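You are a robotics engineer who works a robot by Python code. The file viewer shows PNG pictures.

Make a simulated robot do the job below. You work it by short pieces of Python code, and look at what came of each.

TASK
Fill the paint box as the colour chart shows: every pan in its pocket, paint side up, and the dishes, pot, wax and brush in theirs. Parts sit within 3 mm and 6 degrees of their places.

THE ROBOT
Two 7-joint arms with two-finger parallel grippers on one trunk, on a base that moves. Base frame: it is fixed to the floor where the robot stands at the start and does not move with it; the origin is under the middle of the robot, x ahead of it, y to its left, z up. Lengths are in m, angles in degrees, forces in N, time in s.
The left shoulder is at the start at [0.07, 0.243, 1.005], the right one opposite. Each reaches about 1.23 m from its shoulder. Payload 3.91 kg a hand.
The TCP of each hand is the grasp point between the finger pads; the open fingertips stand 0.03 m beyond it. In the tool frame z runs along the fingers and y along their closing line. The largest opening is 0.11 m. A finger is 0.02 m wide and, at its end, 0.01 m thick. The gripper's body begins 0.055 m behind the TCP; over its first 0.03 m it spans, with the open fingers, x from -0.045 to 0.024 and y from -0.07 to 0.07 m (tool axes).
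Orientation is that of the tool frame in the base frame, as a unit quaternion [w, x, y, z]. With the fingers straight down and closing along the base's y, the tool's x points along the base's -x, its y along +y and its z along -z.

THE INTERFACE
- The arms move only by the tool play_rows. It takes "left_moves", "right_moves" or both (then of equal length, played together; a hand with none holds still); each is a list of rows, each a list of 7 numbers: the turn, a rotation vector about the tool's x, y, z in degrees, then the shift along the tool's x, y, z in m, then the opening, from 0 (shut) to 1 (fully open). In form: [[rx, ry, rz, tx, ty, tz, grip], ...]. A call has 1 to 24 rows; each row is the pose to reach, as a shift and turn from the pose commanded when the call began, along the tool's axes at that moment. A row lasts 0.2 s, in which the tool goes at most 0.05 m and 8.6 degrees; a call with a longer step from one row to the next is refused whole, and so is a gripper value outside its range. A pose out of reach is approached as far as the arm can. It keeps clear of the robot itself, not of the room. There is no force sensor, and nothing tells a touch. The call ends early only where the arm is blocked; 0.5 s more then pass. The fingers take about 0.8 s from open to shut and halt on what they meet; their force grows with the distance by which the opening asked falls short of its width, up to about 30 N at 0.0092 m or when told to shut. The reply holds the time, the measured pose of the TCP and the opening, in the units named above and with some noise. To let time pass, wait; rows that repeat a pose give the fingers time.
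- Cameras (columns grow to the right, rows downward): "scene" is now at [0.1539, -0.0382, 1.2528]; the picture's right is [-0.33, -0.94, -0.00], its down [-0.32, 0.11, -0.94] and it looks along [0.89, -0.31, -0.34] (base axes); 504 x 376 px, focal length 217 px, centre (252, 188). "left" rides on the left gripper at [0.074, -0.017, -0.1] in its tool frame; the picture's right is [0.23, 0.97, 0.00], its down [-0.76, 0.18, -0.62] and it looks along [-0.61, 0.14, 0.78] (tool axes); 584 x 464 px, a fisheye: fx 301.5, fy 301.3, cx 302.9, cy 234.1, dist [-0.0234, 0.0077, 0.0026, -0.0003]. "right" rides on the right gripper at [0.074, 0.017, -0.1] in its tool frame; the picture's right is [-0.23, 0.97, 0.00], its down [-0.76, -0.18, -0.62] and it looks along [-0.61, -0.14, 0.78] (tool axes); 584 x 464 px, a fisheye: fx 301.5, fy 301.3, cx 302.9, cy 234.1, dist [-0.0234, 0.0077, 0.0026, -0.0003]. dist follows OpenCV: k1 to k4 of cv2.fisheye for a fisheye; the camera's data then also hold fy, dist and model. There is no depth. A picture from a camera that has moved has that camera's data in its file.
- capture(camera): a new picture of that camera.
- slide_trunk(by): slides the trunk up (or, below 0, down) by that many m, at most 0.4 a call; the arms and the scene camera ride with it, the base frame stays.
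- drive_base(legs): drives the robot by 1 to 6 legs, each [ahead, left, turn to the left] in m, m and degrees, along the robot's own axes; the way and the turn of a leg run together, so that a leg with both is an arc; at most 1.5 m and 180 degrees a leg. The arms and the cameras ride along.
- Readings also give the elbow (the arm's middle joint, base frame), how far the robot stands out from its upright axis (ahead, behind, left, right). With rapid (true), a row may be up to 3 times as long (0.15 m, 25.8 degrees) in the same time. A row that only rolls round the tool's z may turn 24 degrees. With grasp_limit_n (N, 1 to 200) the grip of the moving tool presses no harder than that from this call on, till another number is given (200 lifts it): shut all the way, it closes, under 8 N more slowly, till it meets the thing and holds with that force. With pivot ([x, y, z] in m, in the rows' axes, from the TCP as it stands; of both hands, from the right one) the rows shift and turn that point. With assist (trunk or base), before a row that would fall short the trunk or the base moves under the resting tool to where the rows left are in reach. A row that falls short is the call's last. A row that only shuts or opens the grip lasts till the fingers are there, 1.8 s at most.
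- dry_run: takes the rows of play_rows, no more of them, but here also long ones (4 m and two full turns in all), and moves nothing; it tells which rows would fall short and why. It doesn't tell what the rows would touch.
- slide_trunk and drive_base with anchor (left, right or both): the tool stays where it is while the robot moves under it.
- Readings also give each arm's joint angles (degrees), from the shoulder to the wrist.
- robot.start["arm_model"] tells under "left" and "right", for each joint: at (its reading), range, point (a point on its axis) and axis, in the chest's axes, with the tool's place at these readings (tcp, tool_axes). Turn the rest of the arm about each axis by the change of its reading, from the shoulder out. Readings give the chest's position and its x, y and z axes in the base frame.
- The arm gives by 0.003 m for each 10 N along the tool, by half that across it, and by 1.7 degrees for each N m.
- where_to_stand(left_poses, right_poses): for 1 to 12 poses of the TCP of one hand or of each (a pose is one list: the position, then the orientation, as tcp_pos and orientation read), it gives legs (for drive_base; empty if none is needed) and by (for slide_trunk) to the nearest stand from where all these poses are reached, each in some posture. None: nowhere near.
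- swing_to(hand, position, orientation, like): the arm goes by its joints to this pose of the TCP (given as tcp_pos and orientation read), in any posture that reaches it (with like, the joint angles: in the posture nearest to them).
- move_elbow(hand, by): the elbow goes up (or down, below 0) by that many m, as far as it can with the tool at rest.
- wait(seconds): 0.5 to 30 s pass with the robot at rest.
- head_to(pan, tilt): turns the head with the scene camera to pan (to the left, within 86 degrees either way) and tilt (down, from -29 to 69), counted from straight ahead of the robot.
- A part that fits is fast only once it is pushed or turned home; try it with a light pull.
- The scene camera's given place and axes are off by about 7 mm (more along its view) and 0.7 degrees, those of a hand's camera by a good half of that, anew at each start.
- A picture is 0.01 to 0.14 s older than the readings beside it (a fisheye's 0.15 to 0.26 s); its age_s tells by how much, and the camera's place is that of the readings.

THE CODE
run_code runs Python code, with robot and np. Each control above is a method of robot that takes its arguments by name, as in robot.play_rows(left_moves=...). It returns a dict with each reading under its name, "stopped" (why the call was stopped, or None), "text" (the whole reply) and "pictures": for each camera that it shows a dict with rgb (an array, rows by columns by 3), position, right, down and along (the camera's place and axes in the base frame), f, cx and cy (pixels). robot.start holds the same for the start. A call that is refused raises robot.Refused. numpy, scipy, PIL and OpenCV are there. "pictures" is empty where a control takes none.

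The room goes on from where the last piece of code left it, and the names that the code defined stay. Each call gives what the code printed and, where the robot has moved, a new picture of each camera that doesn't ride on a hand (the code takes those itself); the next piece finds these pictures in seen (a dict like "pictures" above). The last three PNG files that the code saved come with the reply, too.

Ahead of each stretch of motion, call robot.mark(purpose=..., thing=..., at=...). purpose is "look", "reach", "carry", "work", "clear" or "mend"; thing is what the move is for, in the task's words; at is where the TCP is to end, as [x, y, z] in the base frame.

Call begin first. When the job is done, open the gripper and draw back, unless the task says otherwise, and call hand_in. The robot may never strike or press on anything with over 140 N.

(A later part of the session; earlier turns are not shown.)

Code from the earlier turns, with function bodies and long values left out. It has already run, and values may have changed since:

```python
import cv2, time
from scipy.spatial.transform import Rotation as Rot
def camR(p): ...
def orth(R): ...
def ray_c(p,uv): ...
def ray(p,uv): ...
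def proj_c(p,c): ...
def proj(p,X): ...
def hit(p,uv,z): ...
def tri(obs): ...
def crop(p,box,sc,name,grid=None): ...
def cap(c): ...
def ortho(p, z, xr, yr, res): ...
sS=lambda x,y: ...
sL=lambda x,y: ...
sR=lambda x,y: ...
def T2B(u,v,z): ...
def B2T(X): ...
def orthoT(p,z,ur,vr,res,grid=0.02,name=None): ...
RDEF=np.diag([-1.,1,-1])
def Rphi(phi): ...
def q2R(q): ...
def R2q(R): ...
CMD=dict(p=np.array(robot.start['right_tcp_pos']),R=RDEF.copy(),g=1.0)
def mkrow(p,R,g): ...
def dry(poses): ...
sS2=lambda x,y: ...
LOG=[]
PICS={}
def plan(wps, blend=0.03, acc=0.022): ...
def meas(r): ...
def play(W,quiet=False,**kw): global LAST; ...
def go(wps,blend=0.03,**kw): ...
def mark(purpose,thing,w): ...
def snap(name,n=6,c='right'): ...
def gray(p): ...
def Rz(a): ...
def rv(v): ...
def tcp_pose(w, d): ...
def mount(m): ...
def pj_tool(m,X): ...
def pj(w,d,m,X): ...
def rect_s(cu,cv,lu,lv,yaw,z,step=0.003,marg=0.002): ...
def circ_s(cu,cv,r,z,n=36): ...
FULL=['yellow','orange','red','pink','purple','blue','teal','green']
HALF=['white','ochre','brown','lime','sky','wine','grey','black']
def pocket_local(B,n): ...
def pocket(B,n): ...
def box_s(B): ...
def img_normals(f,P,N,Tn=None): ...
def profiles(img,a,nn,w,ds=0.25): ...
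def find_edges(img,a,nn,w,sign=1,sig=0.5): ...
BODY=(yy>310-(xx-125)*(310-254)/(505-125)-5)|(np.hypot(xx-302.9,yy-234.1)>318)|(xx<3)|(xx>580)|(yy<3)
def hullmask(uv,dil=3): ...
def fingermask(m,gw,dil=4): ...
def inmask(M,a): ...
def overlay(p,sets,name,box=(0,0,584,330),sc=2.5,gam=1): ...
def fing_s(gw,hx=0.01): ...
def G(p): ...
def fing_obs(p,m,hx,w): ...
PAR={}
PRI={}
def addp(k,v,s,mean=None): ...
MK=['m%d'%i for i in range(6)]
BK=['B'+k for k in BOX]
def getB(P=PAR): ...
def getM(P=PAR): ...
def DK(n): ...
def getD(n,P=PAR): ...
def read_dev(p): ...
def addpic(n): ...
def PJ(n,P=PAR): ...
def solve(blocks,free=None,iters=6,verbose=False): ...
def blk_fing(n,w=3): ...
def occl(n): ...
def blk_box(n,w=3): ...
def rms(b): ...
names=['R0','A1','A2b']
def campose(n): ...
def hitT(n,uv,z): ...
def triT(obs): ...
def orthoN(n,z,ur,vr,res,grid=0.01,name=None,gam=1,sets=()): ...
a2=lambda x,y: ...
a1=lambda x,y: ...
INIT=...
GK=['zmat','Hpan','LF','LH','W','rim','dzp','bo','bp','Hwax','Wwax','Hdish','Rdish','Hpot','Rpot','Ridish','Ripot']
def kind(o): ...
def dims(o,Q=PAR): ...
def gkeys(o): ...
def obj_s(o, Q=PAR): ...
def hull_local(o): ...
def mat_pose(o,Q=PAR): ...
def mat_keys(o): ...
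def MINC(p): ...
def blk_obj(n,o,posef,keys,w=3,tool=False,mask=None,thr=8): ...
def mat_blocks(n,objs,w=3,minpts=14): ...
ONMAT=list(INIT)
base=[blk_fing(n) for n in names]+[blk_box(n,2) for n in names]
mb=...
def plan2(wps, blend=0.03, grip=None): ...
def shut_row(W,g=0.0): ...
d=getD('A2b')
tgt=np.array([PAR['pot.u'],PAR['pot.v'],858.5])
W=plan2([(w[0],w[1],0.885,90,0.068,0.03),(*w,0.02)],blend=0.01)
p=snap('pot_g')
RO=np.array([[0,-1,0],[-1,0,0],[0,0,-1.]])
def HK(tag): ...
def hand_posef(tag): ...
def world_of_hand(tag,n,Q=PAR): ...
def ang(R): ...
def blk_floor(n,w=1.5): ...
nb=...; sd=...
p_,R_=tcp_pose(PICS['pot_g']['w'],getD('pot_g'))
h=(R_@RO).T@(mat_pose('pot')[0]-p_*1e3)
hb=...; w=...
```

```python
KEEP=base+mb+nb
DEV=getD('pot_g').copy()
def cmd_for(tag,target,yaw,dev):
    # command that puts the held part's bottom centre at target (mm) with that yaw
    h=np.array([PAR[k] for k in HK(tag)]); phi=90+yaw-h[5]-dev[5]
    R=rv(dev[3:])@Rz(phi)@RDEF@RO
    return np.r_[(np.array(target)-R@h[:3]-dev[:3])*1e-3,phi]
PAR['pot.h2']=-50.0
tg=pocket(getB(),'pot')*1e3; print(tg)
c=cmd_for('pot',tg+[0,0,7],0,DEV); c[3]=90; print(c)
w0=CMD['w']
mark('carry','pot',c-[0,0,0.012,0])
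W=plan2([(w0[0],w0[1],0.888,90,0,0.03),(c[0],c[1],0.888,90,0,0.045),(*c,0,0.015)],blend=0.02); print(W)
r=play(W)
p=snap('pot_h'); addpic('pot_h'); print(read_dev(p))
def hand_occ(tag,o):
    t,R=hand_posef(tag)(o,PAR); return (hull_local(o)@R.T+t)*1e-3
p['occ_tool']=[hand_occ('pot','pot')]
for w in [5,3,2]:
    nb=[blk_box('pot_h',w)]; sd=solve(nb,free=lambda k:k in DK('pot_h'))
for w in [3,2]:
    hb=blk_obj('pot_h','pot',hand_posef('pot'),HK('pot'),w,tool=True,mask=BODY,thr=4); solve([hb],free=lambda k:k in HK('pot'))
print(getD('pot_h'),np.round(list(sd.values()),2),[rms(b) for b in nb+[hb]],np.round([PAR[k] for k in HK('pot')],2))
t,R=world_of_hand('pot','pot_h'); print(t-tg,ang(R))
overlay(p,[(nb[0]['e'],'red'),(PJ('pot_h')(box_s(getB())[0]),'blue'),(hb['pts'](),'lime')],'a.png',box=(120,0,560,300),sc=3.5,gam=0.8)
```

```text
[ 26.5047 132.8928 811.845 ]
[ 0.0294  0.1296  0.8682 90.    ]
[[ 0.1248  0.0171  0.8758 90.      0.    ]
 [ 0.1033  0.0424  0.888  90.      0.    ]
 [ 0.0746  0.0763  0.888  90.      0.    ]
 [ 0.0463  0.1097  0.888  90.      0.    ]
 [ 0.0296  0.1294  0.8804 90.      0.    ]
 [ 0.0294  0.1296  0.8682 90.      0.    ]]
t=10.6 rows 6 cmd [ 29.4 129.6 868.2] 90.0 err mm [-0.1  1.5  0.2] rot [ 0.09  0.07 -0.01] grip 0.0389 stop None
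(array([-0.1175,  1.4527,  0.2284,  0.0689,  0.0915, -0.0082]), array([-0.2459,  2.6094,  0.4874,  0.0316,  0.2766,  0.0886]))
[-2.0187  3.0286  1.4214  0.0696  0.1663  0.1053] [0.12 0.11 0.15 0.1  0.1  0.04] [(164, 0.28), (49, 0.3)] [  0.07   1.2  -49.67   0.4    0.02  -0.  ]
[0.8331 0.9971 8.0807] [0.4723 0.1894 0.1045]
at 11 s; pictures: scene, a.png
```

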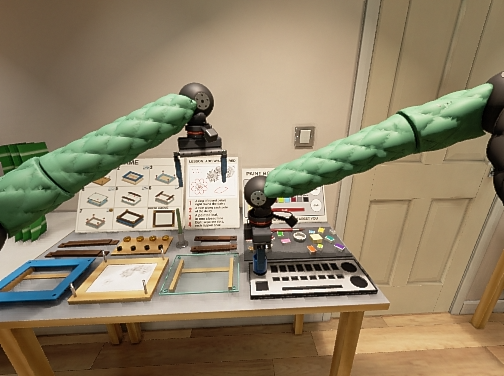

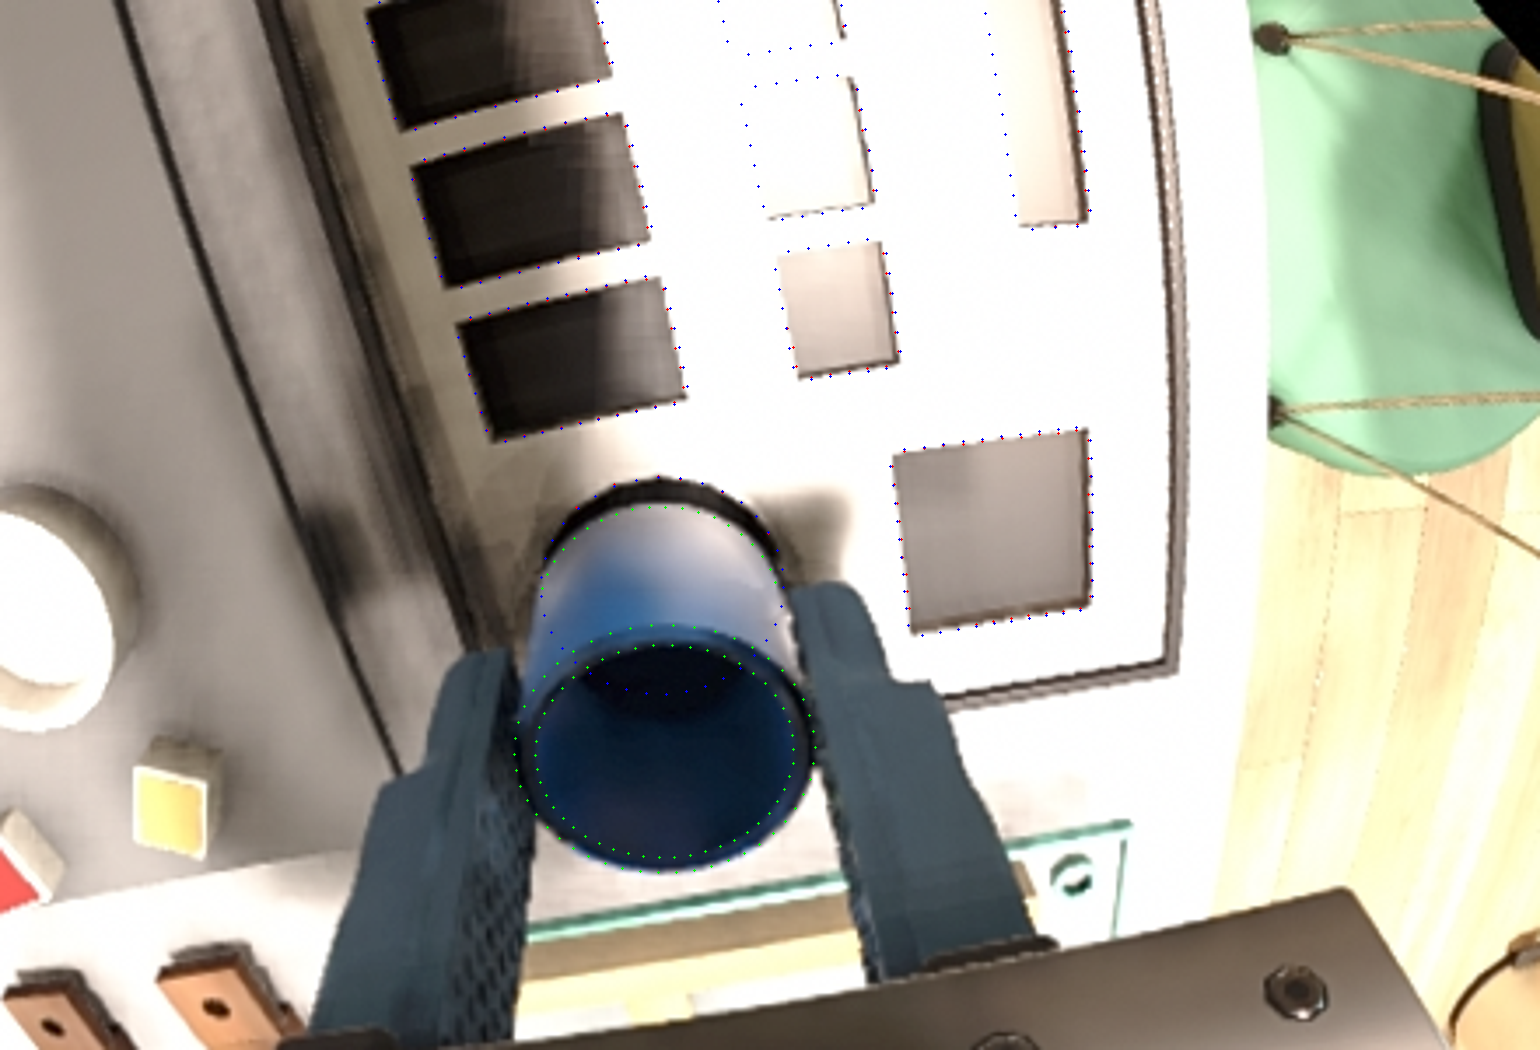

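```python
def blk_box(n,w=3):
    p=PICS[n]; P,N,I=box_s(getB()); a,nn=img_normals(PJ(n),P,N)
    e,st,lo,hi=find_edges(G(p),a,nn,w,1)
    ok=(st>np.maximum(5,0.05*hi))&(hi>lo*1.2)&(hi>35)&~inmask(occl(n),a)&~np.isin(I,p.get('filled',[]))
    sat=np.clip((hi[ok]-215)/35,0,1)
    f=lambda Q:((PJ(n,Q)(box_s(getB(Q))[0][ok])-e[ok])*nn[ok]).sum(1)-Q['bb']*sat-Q['bb0']
    return dict(keys=MK+BK+DK(n)+['bb','bb0'],f=f,e=e[ok],pic=n,I=I[ok])
addp('bb0',0.1,0.2)
base=[blk_fing(n) for n in names]+[blk_box(n,2) for n in names+['pot_g','pot_h']]+[blk_floor('pot_g')]
mb=mat_blocks('A1',ONMAT+['pot'],1.5)+mat_blocks('A2b',ONMAT+['pot'],1.5)+mat_blocks('pot_g',ONMAT,1.5)
sd=solve(base+mb); KEEP=base+mb
for k in GK+MK+BK+['depth','bb','bb0']: print(k,round(PAR[k],2),end=' | ')
print(); 
for n in names+['pot_g','pot_h']: print(n,getD(n))
PAR['pot.h3']=0;PRI['pot.h3']=(0,0.1)
for w in [2,2]:
    hb=[blk_obj(n,'pot',hand_posef('pot'),HK('pot'),w,tool=True,mask=BODY,thr=4) for n in('pot_g','pot_h')]; solve(hb,free=lambda k:k in HK('pot'))
tg=pocket(getB(),'pot')*1e3
t,R=world_of_hand('pot','pot_h'); print(t-tg,ang(R),np.round([PAR[k] for k in HK('pot')],2))
w0=CMD['w'].copy(); c=w0.copy(); c[:3]+=(tg+[0,0,1.5]-t)*1e-3
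W=plan2([(*c,0.006)]); print(W); play(W)
p=snap('pot_i'); addpic('pot_i'); print(read_dev(p)); p['occ_tool']=[hand_occ('pot','pot')]
for k,v in zip(DK('pot_i'),getD('pot_h')): PAR[k]=v
for w in [3,2]:
    nb=[blk_box('pot_i',w)]; sd=solve(nb,free=lambda k:k in DK('pot_i'))
print(getD('pot_i'),rms(nb[0])); t,R=world_of_hand('pot','pot_i'); print(t-tg,ang(R))
overlay(p,[(nb[0]['e'],'red'),(hb[0]['pts'](),'lime')],'a.png',box=(230,90,400,260),sc=7,gam=0.8)
```

```text
zmat 807.22 | Hpan 9.27 | LF 30.88 | LH 15.69 | W 19.81 | rim 1.08 | dzp 0.08 | bo 0.79 | bp 0.71 | Hwax 14.72 | Wwax 33.04 | Hdish 13.61 | Rdish 22.35 | Hpot 39.6 | Rpot 19.67 | Ridish 19.3 | Ripot 16.85 | m0 3.31 | m1 -3.01 | m2 -1.98 | m3 -0.26 | m4 0.01 | m5 -0.3 | Bu -2.65 | Bv -0.75 | Bz 811.83 | Byaw -0.47 | Bpitch 26.06 | BuF 33.5 | BuH -7.61 | BlF 32.06 | BlH 17.08 | BwP 21.04 | Bwaxu -29.69 | Bwaxv 133.29 | Bwax 35.14 | Bbru -43.65 | Bbrv -0.0 | Bbrl 163.52 | Bbrw 12.67 | Bpotu 28.52 | Bpotv 133.16 | Bpotr 20.6 | Bdu1 28.65 | Bdu2 -29.67 | Bdv -133.41 | Bdr 23.12 | depth 5.21 | bb 0.42 | bb0 0.34 | 
R0 [-0.2446  0.8682 -0.077   0.0194  0.1677 -0.0358]
A1 [ 0.1624 -0.9248 -0.5315  0.2747  0.126   0.249 ]
A2b [-1.9495  3.0441  0.7758 -0.0831  0.1102 -0.0277]
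pot_g [-2.504   2.2649  0.5235  0.1198  0.1815  0.0136]
pot_h [-1.4949  2.6764  1.0736  0.0629  0.2211  0.0725]
[0.8093 0.896  8.1004] [0.0106 0.2371 0.0736] [  0.04   0.73 -49.31  -0.05   0.02   0.  ]
[[ 0.029   0.1291  0.8648 90.      0.    ]
 [ 0.0286  0.1287  0.8616 90.      0.    ]]
t=11.3 rows 2 cmd [ 28.6 128.7 861.6] 90.0 err mm [0.6 1.4 0.5] rot [ 0.09  0.07 -0.01] grip 0.0389 stop None
(array([ 0.5554,  1.3733,  0.5287,  0.0689,  0.0915, -0.0082]), array([-0.6842,  1.5469,  1.0102, -0.0897,  0.3524,  0.1342]))
[-0.1346  2.733   1.5182  0.0094  0.225   0.0917] (159, 0.18)
[1.3567 0.0106 1.9439] [-0.0428  0.241   0.0928]
at 11 s; pictures: scene, a.png
```

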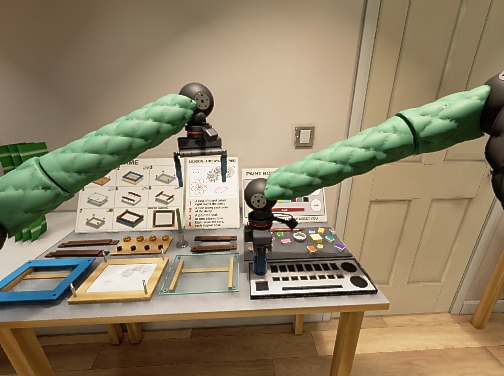

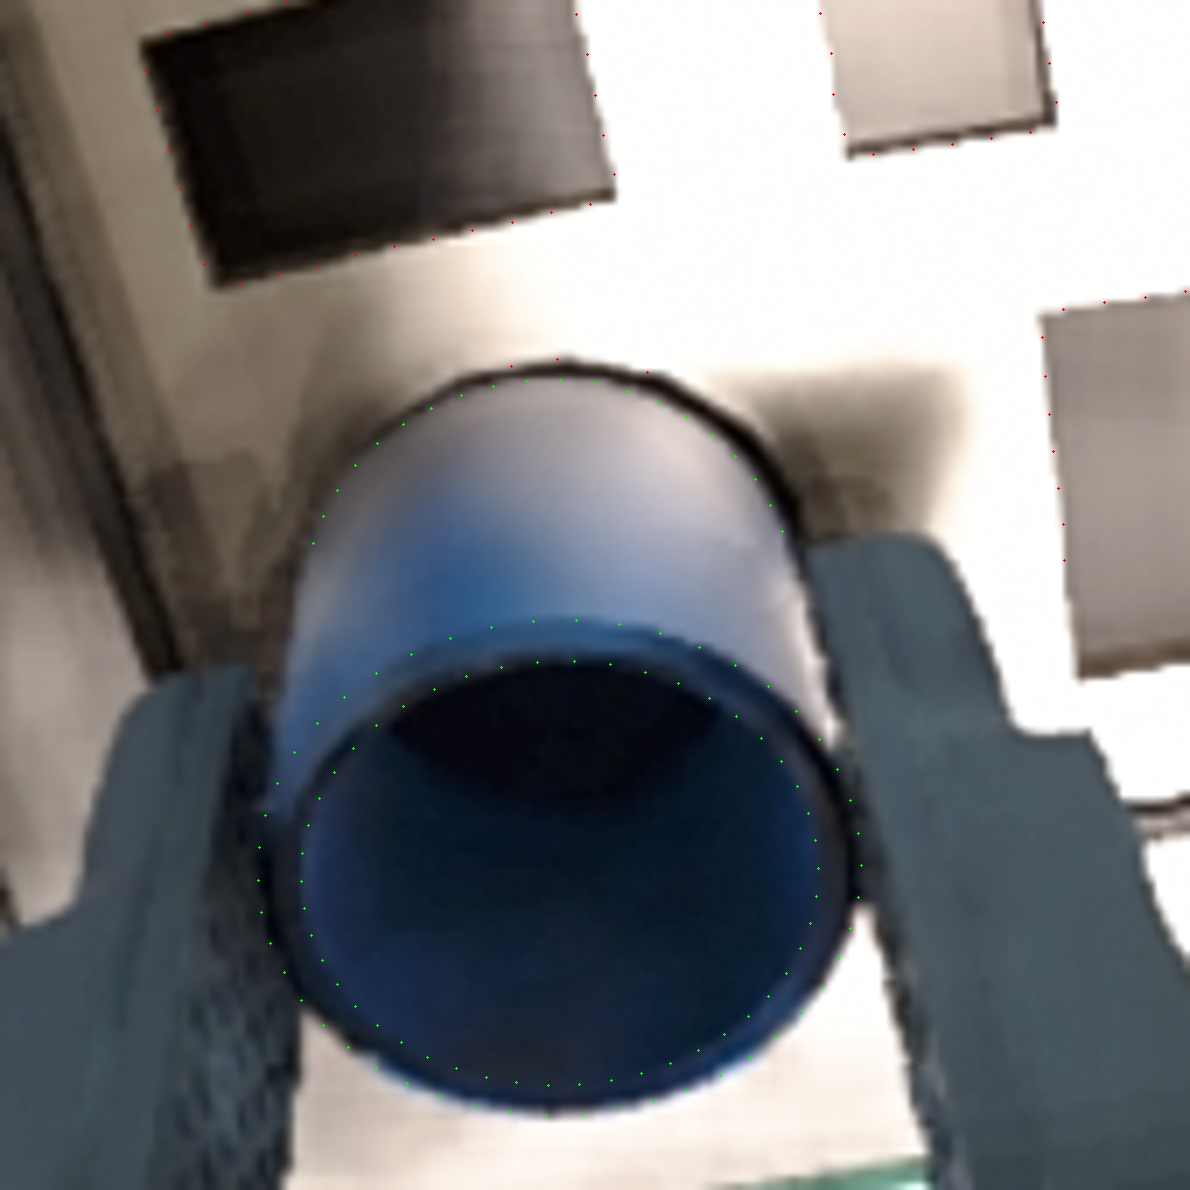

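```python
LAST=robot.wait(seconds=0.5)
p=snap('pot_j'); addpic('pot_j'); print(read_dev(p)); p['occ_tool']=[hand_occ('pot','pot')]
for k,v in zip(DK('pot_j'),getD('pot_i')): PAR[k]=v
for w in [3,2]:
    nb=[blk_box('pot_j',w)]; sd=solve(nb,free=lambda k:k in DK('pot_j'))
print(getD('pot_j'),rms(nb[0])); t,R=world_of_hand('pot','pot_j'); print(t-tg,ang(R))
for w_,r in LOG: print(r['clock'],r['chest position'],r['right_joint angles'],r['left_tcp_pos'])
```

```text
(array([ 0.7066,  1.2086,  0.5287,  0.0689,  0.0915, -0.0082]), array([-0.6068,  1.4031,  1.0134, -0.0746,  0.4081,  0.1157]))
[-0.2303  2.2247  0.7673  0.0494  0.2973  0.0843] (156, 0.18)
[ 1.1989 -0.4633  1.1937] [-0.0028  0.3133  0.0854]
3.2 [0.0089, -0.0028, 1.0037] [-13.7, 124.0, 16.7, 118.8, 119.4, -74.7, -15.2] [0.7611, -0.1018, 1.0877]
4.9 [0.0101, -0.0028, 1.0047] [-34.1, 131.8, 27.9, 113.2, 117.4, -65.8, -34.4] [0.7609, -0.1006, 1.0868]
8.3 [0.0102, -0.0029, 1.0044] [-38.0, 132.8, 26.5, 113.8, 114.5, -60.5, -32.8] [0.7607, -0.1009, 1.0869]
10.6 [0.0103, -0.0024, 1.0046] [-44.2, 135.6, 41.1, 123.0, 110.8, -63.5, -14.0] [0.7608, -0.1011, 1.0867]
11.3 [0.0102, -0.0023, 1.0046] [-44.5, 135.7, 40.7, 123.1, 110.2, -63.0, -13.8] [0.7607, -0.1009, 1.0869]
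at 12 s; pictures: scene
```

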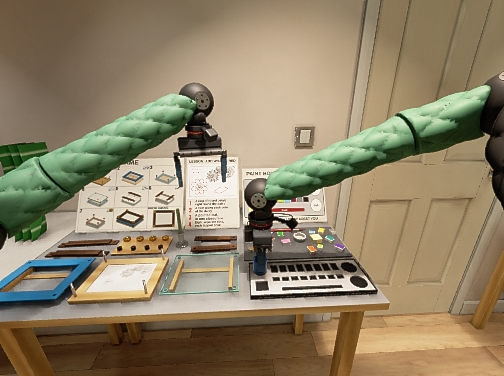

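```python
w0=CMD['w'].copy(); c=w0.copy(); c[:3]+=(tg+[0,0,-4.6]-t)*1e-3
a=c.copy(); a[2]=w0[2]-0.0004; b=c.copy(); b[2]=w0[2]-0.0025
play([a,b,c]); LAST=robot.wait(seconds=0.5)
p=snap('pot_k'); addpic('pot_k'); print(read_dev(p)); p['occ_tool']=[hand_occ('pot','pot')]
for k,v in zip(DK('pot_k'),getD('pot_j')): PAR[k]=v
for w in [3,2]:
    nb=[blk_box('pot_k',w)]; sd=solve(nb,free=lambda k:k in DK('pot_k'))
hb=blk_obj('pot_k','pot',hand_posef('pot'),HK('pot'),2,tool=True,mask=BODY,thr=4); print(rms(hb))
print(getD('pot_k'),rms(nb[0])); t,R=world_of_hand('pot','pot_k'); print(t-tg,ang(R))
overlay(p,[(nb[0]['e'],'red'),(hb['pts'](),'lime')],'a.png',box=(230,90,400,260),sc=7,gam=0.8)
# room for the fingers at each grasp
from matplotlib.path import Path
```

```text
t=12.6 rows 3 cmd [ 27.4 129.2 855.8] 90.0 err mm [0.1 1.5 2.9] rot [ 0.16 -0.02 -0.01] grip 0.0389 stop None
(array([ 0.1604,  1.3892,  2.9225,  0.1604,  0.0225, -0.0082]), array([-0.4051,  1.4418,  3.0143,  0.1278,  0.2469,  0.1069]))
(54, 0.31)
[-0.1487  1.8831  3.5207  0.1196  0.1631  0.1044] (154, 0.18)
[ 0.1968 -0.2811 -1.846 ] [0.0674 0.1791 0.1055]
Traceback (most recent call last):
  File "code23", line 13, in <module>
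    from matplotlib.path import Path
ModuleNotFoundError: No module named 'matplotlib'
at 13 s; pictures: scene, a.png
```

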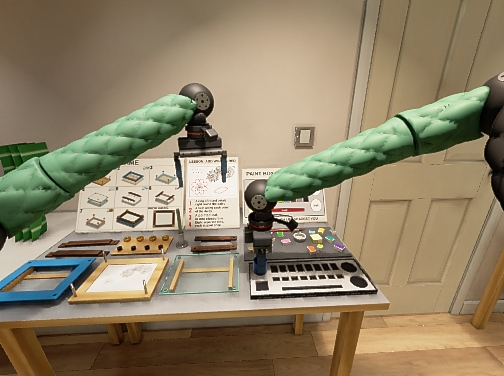

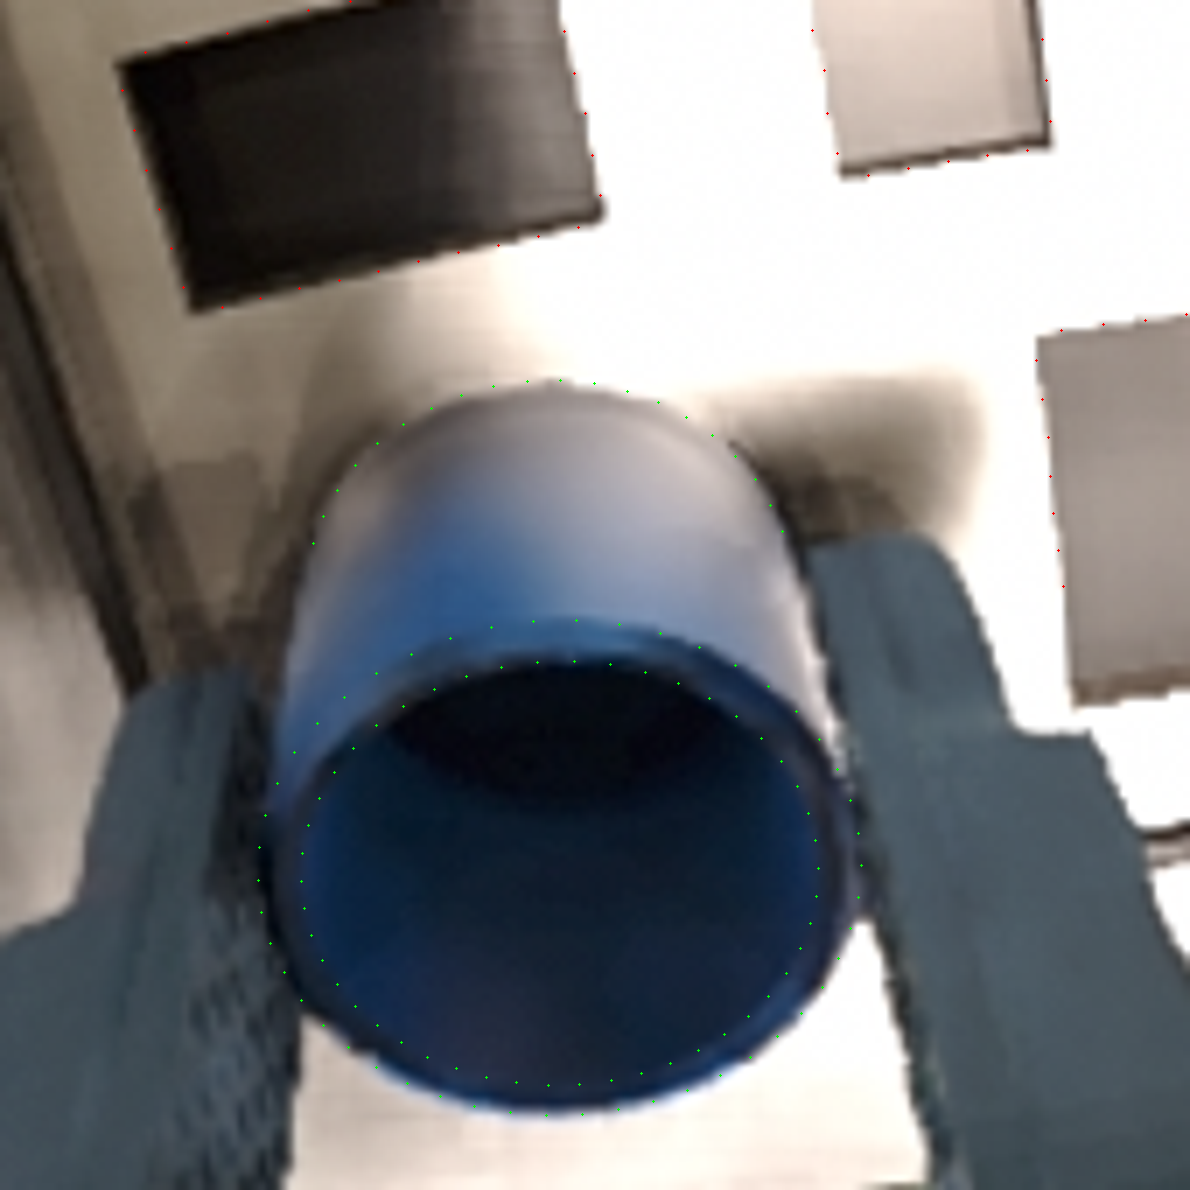

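```python
for k,v,s_ in [('Mu0',85.5,3),('Mu1',268,3),('Mv0',-179,3),('Mv1',174,3),('Mz',806,4),('My',-0.45,1)]: addp(k,v,s_)
MATK=['Mu0','Mu1','Mv0','Mv1','Mz','My']
def mat_s(Q):
    P,N=rect_s((Q['Mu0']+Q['Mu1'])/2,(Q['Mv0']+Q['Mv1'])/2,Q['Mu1']-Q['Mu0'],Q['Mv1']-Q['Mv0'],0,Q['Mz'],(70,40),3); R=Rz(Q['My']); return P@R.T*1e-3,N@R.T
def blk_mat(n,w,objs):
    p=PICS[n]; P,N=mat_s(PAR); a,nn=img_normals(PJ(n),P,N); c=campose(n)[0]
    fac=((c-P)*N).sum(1)
    e,st,lo,hi=find_edges(G(p),a,nn,w,1); M=occl(n)
    for o in objs: M=M|hullmask(PJ(n)((hull_local(o)@mat_pose(o)[1].T+mat_pose(o)[0])*1e-3),3)
    ok=(fac<0)&(st>5)&~inmask(M,a)
    f=lambda Q:((PJ(n,Q)(mat_s(Q)[0][ok])-e[ok])*nn[ok]).sum(1)-Q['bb0']
    return dict(keys=MK+MATK+DK(n)+['bb0'],f=f,e=e[ok],pic=n)
for w in [4,3,2]:
    tb=[blk_mat(n,w,ONMAT) for n in ['R0','A1','A2b','pot_g','pot_j']]; sd=solve(tb,free=lambda k:k in MATK)
print([rms(b) for b in tb],{k:(round(PAR[k],2),round(sd[k],2)) for k in MATK})
overlay(PICS['A1'],[(tb[1]['e'],'red'),(PJ('A1')(mat_s(PAR)[0]),'blue')],'a.png',box=(90,20,420,300),sc=4)
crop(((PICS['pot_g']['rgb']/255.)**0.7*255).astype(np.uint8),(130,160,270,290),9,'b.png')
crop(((PICS['pot_k']['rgb']/255.)**0.7*255).astype(np.uint8),(60,130,260,310),6,'c.png')
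```

```text
[(1, 1.31), (33, 0.28), (38, 0.34), (18, 0.24), (23, 0.12)] {'Mu0': (np.float64(86.37), np.float64(0.07)), 'Mu1': (np.float64(264.53), np.float64(0.42)), 'Mv0': (np.float64(-177.52), np.float64(0.23)), 'Mv1': (np.float64(177.11), np.float64(0.41)), 'Mz': (np.float64(807.38), np.float64(0.39)), 'My': (np.float64(-0.49), np.float64(0.07))}
at 13 s; pictures: a.png, b.png, c.png
```

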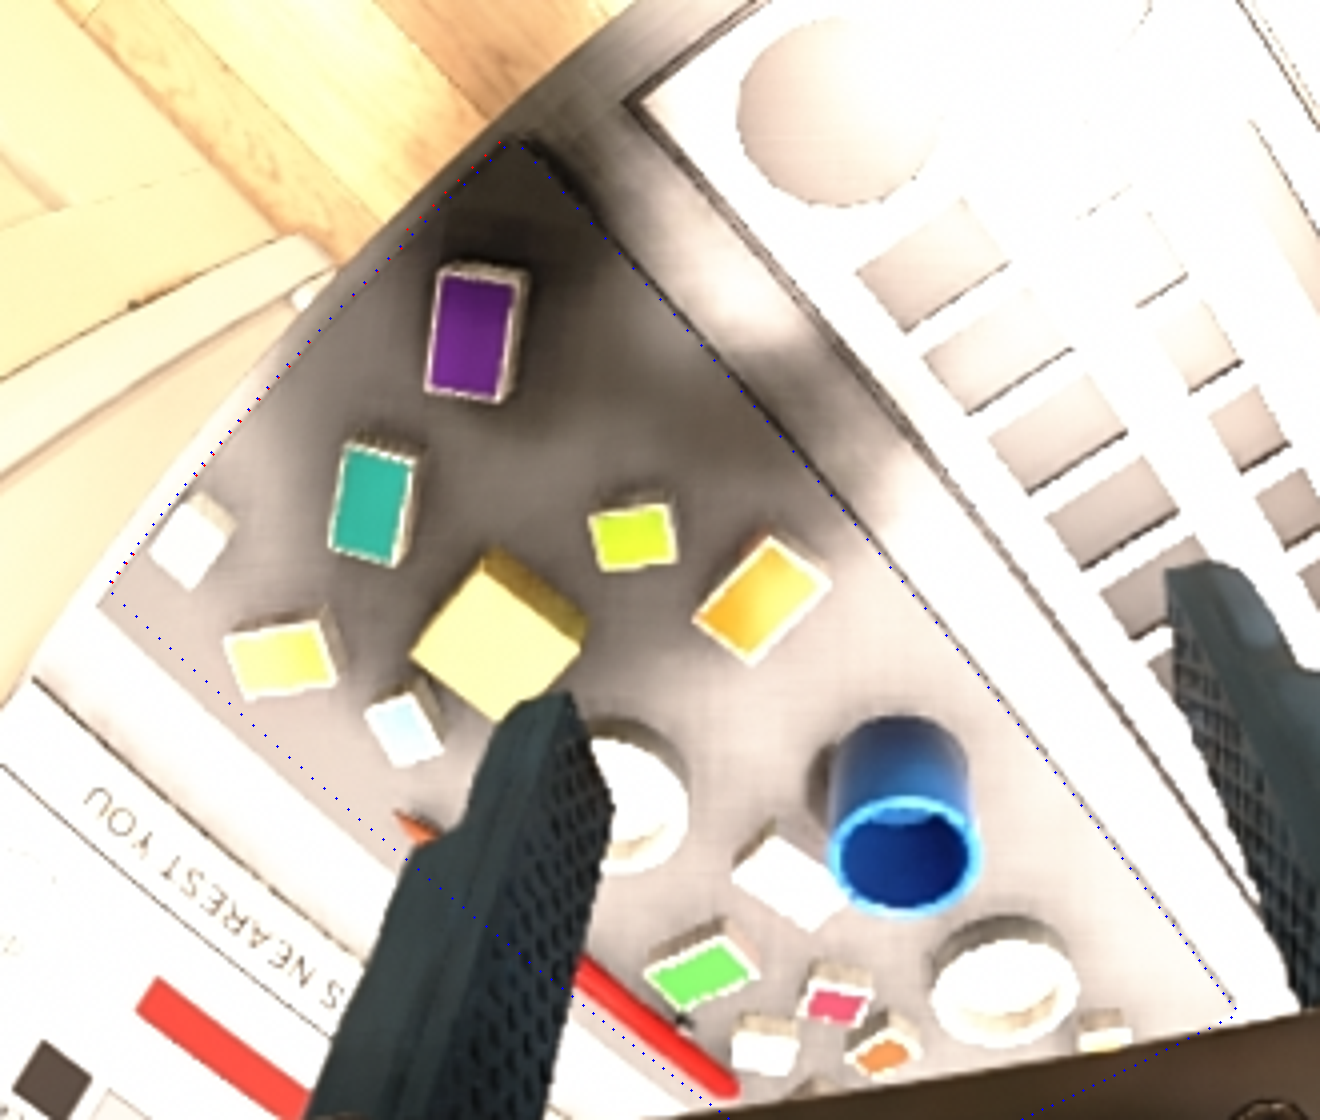

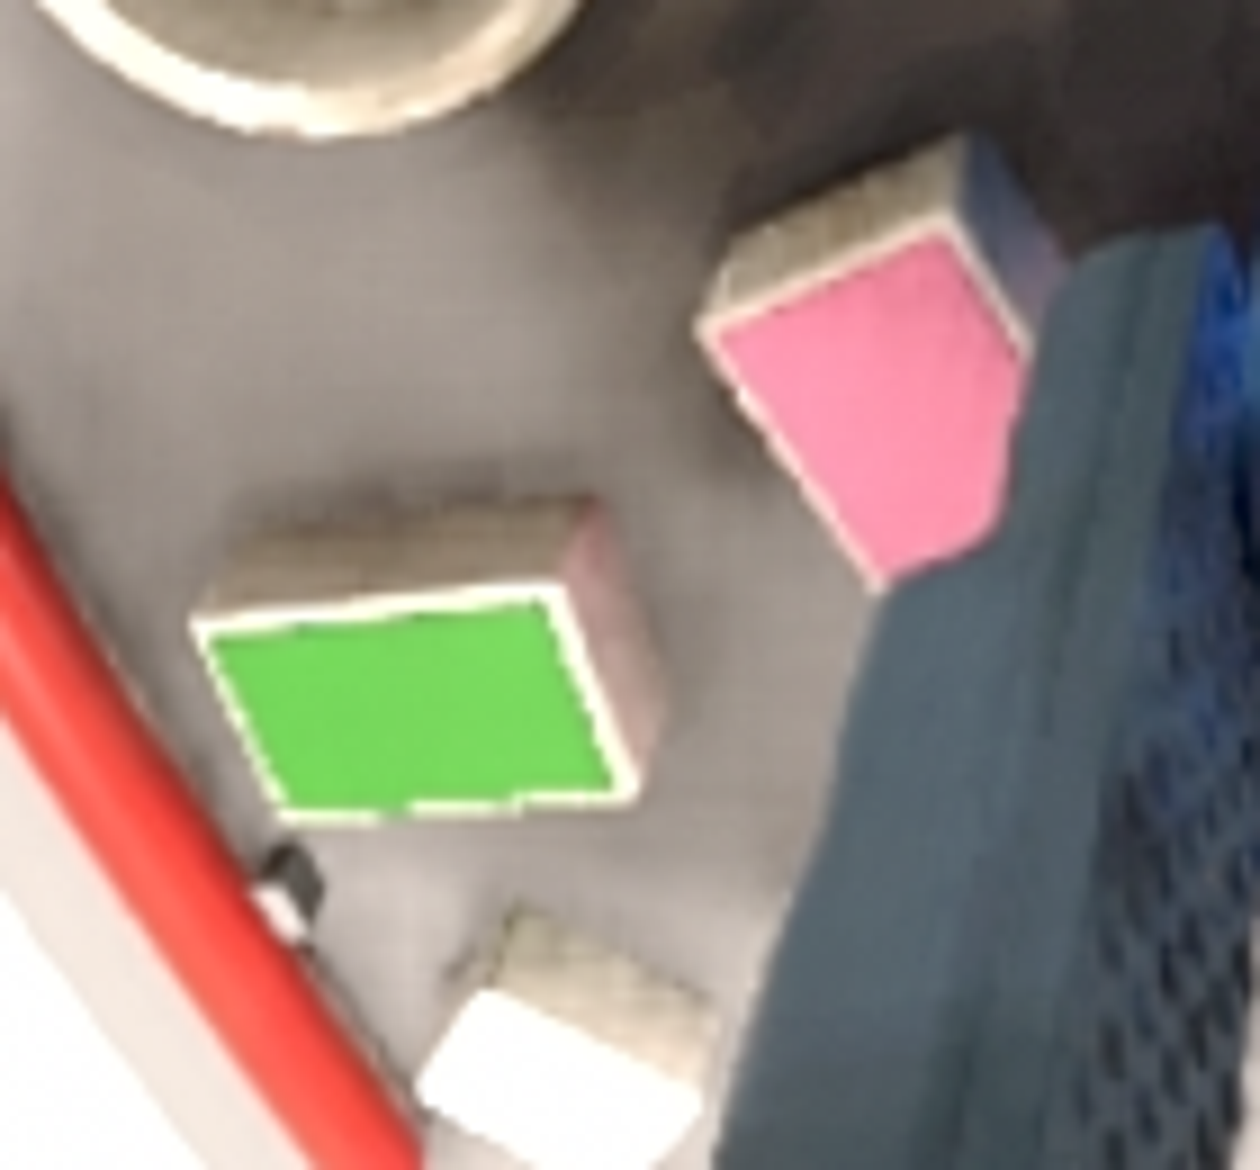

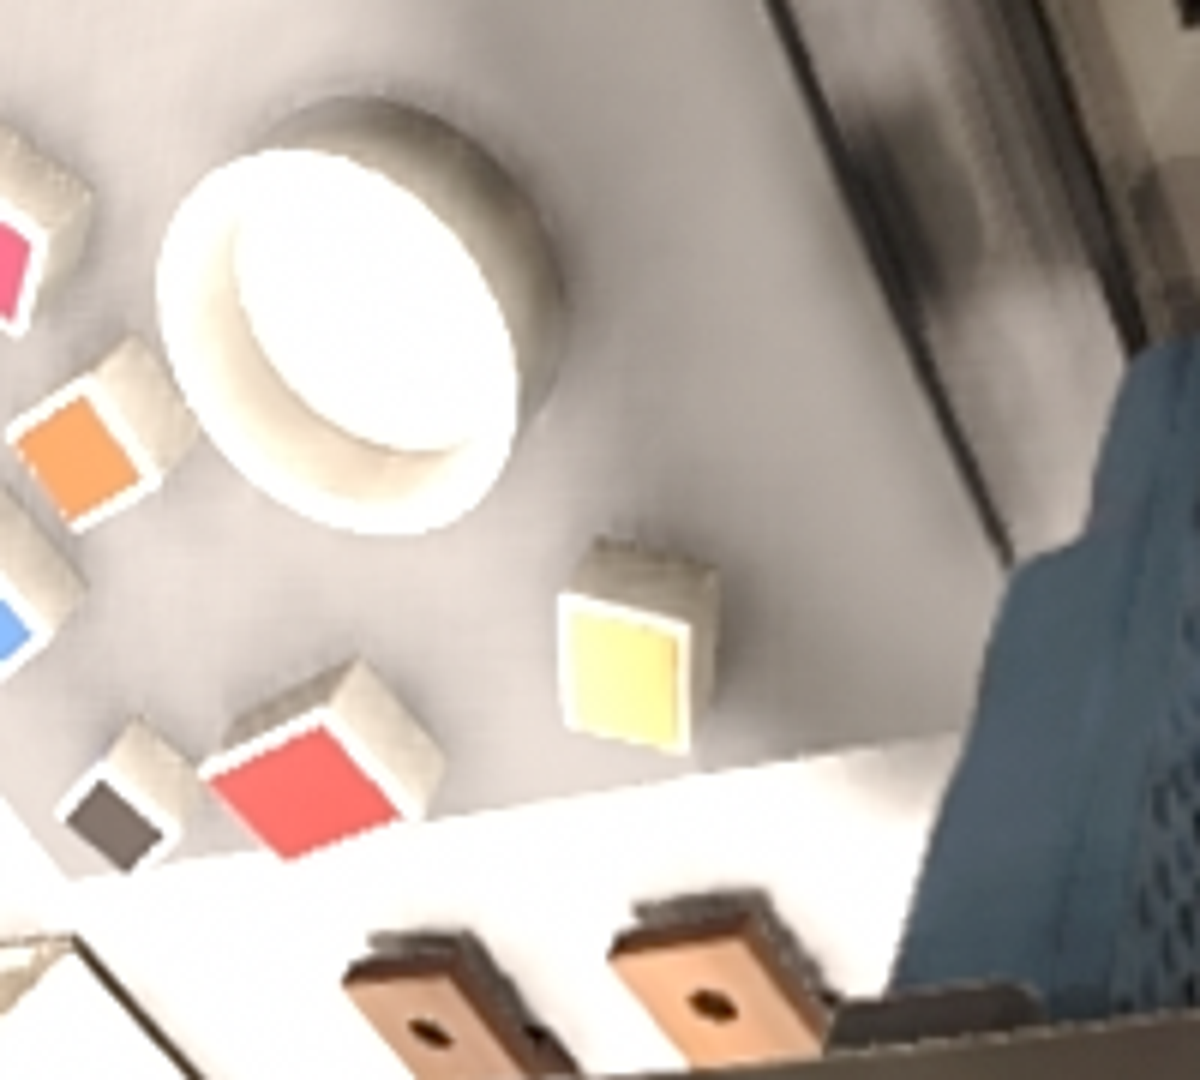

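```python
PAR['Mu1']=270.5; PAR['Mz']=806; PAR['Mv1']=177
for w in [3,2,2]:
    tb=[blk_mat(n,w,ONMAT) for n in ['R0','A1','A2b','pot_g','pot_j']]; sd=solve(tb,free=lambda k:k in MATK)
print([rms(b) for b in tb],{k:(round(PAR[k],2),round(sd[k],2)) for k in MATK})
for w in [5,4,3,2,1.5]:
    kb=mat_blocks('pot_k',ONMAT,w); solve(kb,free=lambda k:k.split('.')[0] in('red','blue','black','ochre','white','brown','wine'))
for o in ONMAT: print(o,np.round([PAR[o+s] for s in('.u','.v','.y')],1),[(b['pic'],rms(b)) for b in kb if b['o']==o])
overlay(PICS['pot_k'],[(b['e'],'red') for b in kb]+[(b['pts'](),'blue') for b in kb]+[(PJ('pot_k')(mat_s(PAR)[0]),'lime')],'c.png',box=(10,90,240,300),sc=6)
def height(n,top,bot,ztop):
    X=hitT(n,top,ztop)[0]; zs=np.arange(0.795,0.815,0.0001); e=np.linalg.norm(PJ(n)(np.stack([0*zs+X[0],0*zs+X[1],zs],1))-bot,axis=1); return zs[e.argmin()],e.min()
f=lambda x,y:np.array([60+x/6-.5,130+y/6-.5]); zt=(PAR['zmat']+PAR['Hpan'])*1e-3
print(zt,height('pot_k',f(328,708),f(360,658),zt),height('pot_k',f(691,622),f(717,566),zt),height('pot_k',f(90,378),f(136,336),zt))
f=lambda x,y:np.array([130+x/9-.5,160+y/9-.5]); print(height('pot_g',f(950,218),f(965,132),zt),height('pot_g',f(560,585),f(595,497),zt))
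```

```text
[(1, 1.08), (59, 0.36), (74, 0.16), (60, 0.16), (33, 0.19)] {'Mu0': (np.float64(85.96), np.float64(0.06)), 'Mu1': (np.float64(276.98), np.float64(0.29)), 'Mv0': (np.float64(-177.84), np.float64(0.16)), 'Mv1': (np.float64(179.74), np.float64(0.32)), 'Mz': (np.float64(804.04), np.float64(0.29)), 'My': (np.float64(-0.51), np.float64(0.04))}
orange [115.7 -50.1   9.7] []
lime [128.9 -83.6  59.1] []
purple [ 122.9 -149.1   37.9] []
teal [ 174.6 -136.2   31.9] []
yellow [ 231.2 -124.4  -32.3] []
sky [219.9 -84.3 -20.5] []
grey [ 224.  -166.7  -87. ] []
green [215.5  38.4  -7.2] [('pot_k', (65, 0.37))]
pink [168.2  27.2 -79.5] [('pot_k', (28, 0.91))]
white [223.3  79.1  38.6] [('pot_k', (27, 0.24))]
wine [189.5  75.1  34.7] [('pot_k', (53, 0.26))]
brown [192.3 104.6 -84.3] [('pot_k', (49, 0.26))]
red [192.8 160.1   9.1] [('pot_k', (54, 0.34))]
blue [237.4 120.   11.6] [('pot_k', (67, 0.22))]
black [235.8 158.9 -70.6] [('pot_k', (40, 0.38))]
ochre [132.1 152.5 -29.3] [('pot_k', (56, 0.29))]
wax [177.2 -85.5   7.2] []
dishA [189.9 -29.2   0.9] []
dishB [141.9 102.4   9.8] [('pot_k', (50, 0.24))]
0.8164965551047076 (np.float64(0.8066999999999988), np.float64(0.054381717396202664)) (np.float64(0.8063999999999988), np.float64(0.27765085389091015)) (np.float64(0.8065999999999988), np.float64(0.5303806209978426))
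(np.float64(0.8057999999999989), np.float64(1.7948225105618265)) (np.float64(0.8061999999999988), np.float64(0.5486700390354964))
at 13 s; pictures: c.png
```

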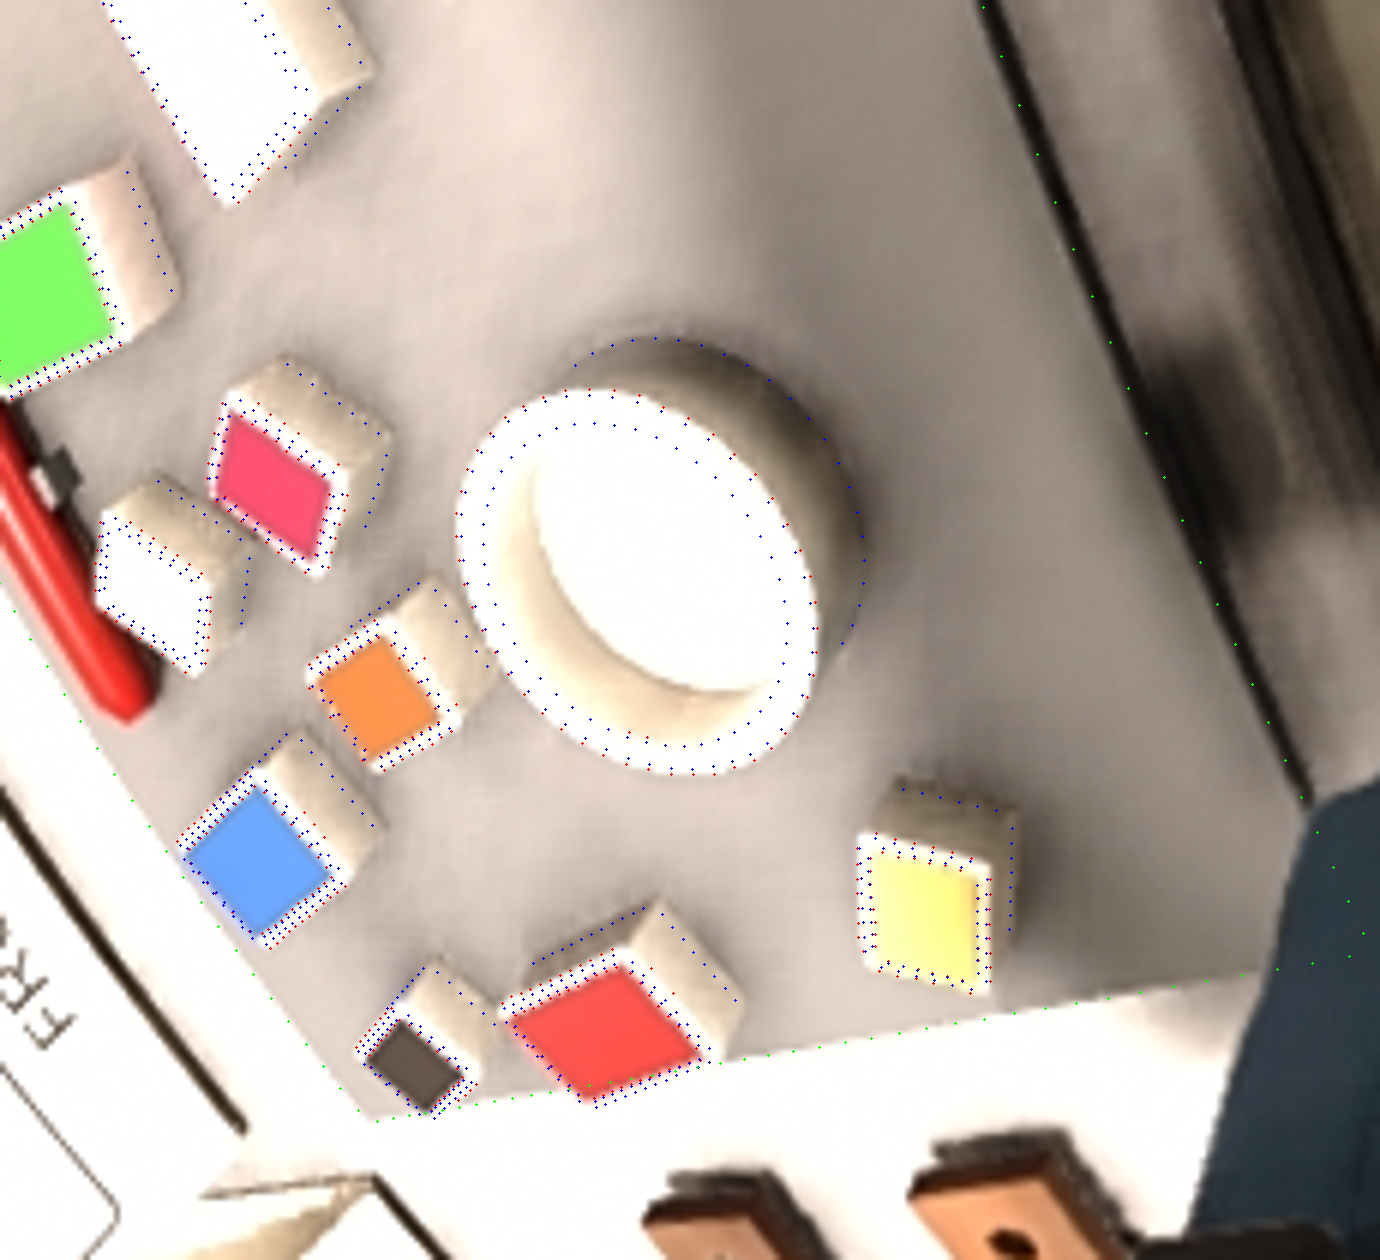

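```python
def poly_rect(c,L,W,yaw): return (np.array([[a*L/2,b*W/2,0] for a,b in[(1,1),(-1,1),(-1,-1),(1,-1)]])@Rz(yaw).T)[:,:2]+c
def dense(P):
    return np.vstack([np.linspace(P[i],P[(i+1)%len(P)],40,endpoint=False) for i in range(len(P))])
def pdist(A,B):
    a=min(-cv2.pointPolygonTest(B.astype(np.float32),tuple(map(float,p)),True) for p in dense(A)); return a
def foot(o):
    if o=='brush': return poly_rect(np.array([246.,13]),11.5,160,-0.5)
    if o.startswith('rest'): return poly_rect(np.array([246.,53 if o=='rest1' else -13]),19,7,0)
    L,W,H=dims(o); c=mat_pose(o)[0][:2]
    return poly_rect(c,L,W,PAR[o+'.y']) if kind(o) in('pan','wax') else circ_s(*c,L/2,0,24)[0][:,:2]
def fingers(c,yaw,op): 
    e=Rz(yaw)[:2,0]; return [poly_rect(c+s*e*(op/2+5.3),10.6,20.5,yaw) for s in(1,-1)]
def blockers(o,objs,yaw=None,marg=3,lim=2.5):
    yaw=PAR[o+'.y'] if yaw is None else yaw
    F=fingers(mat_pose(o)[0][:2],yaw,dims(o)[0]+2*marg); out={}
    for o2 in objs:
        if o2!=o:
            d=min(pdist(f,foot(o2)) for f in F)
            if d<lim: out[o2]=round(d,1)
    return out
allo=ONMAT+['brush','rest1','rest2']
for o in FULL+HALF: print(o,round(PAR[o+'.y']),blockers(o,allo))
print('wax',blockers('wax',allo),blockers('wax',allo,PAR['wax.y']+90))
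for o in['dishA','dishB']:
    for y in range(-90,90,30): print(o,y,blockers(o,allo,y))
crop(((PICS['pot_k']['rgb']/255.)**0.8*255).astype(np.uint8),(380,120,500,230),10,'a.png')
orthoN('pot_k',0.8118,(-0.085,0.095),(0.04,0.2),0.00015,name='b.png',gam=0.8)
orthoN('pot_g',0.8118,(-0.085,0.095),(-0.06,0.1),0.00015,name='c.png',gam=0.8)
```

```text
yellow -32 {}
orange 10 {}
red 9 {'black': 2.1}
pink -80 {}
purple 38 {}
blue 12 {}
teal 32 {}
green -7 {'brush': -5.1}
white 39 {'wine': 0.1, 'brush': -5.6}
ochre -29 {}
brown -84 {'wine': -3.6}
lime 59 {'orange': 2.4}
sky -21 {'wax': 2.2}
wine 35 {'white': 0.1, 'brown': 1.9}
grey -87 {}
black -71 {}
wax {'sky': 0.8} {}
dishA -90 {'wax': 1.9}
dishA -60 {}
dishA -30 {}
dishA 0 {}
dishA 30 {}
dishA 60 {}
dishB -90 {'ochre': 1.6}
dishB -60 {'ochre': 1.8}
dishB -30 {}
dishB 0 {}
dishB 30 {}
dishB 60 {}
at 13 s; pictures: a.png, b.png, c.png
```

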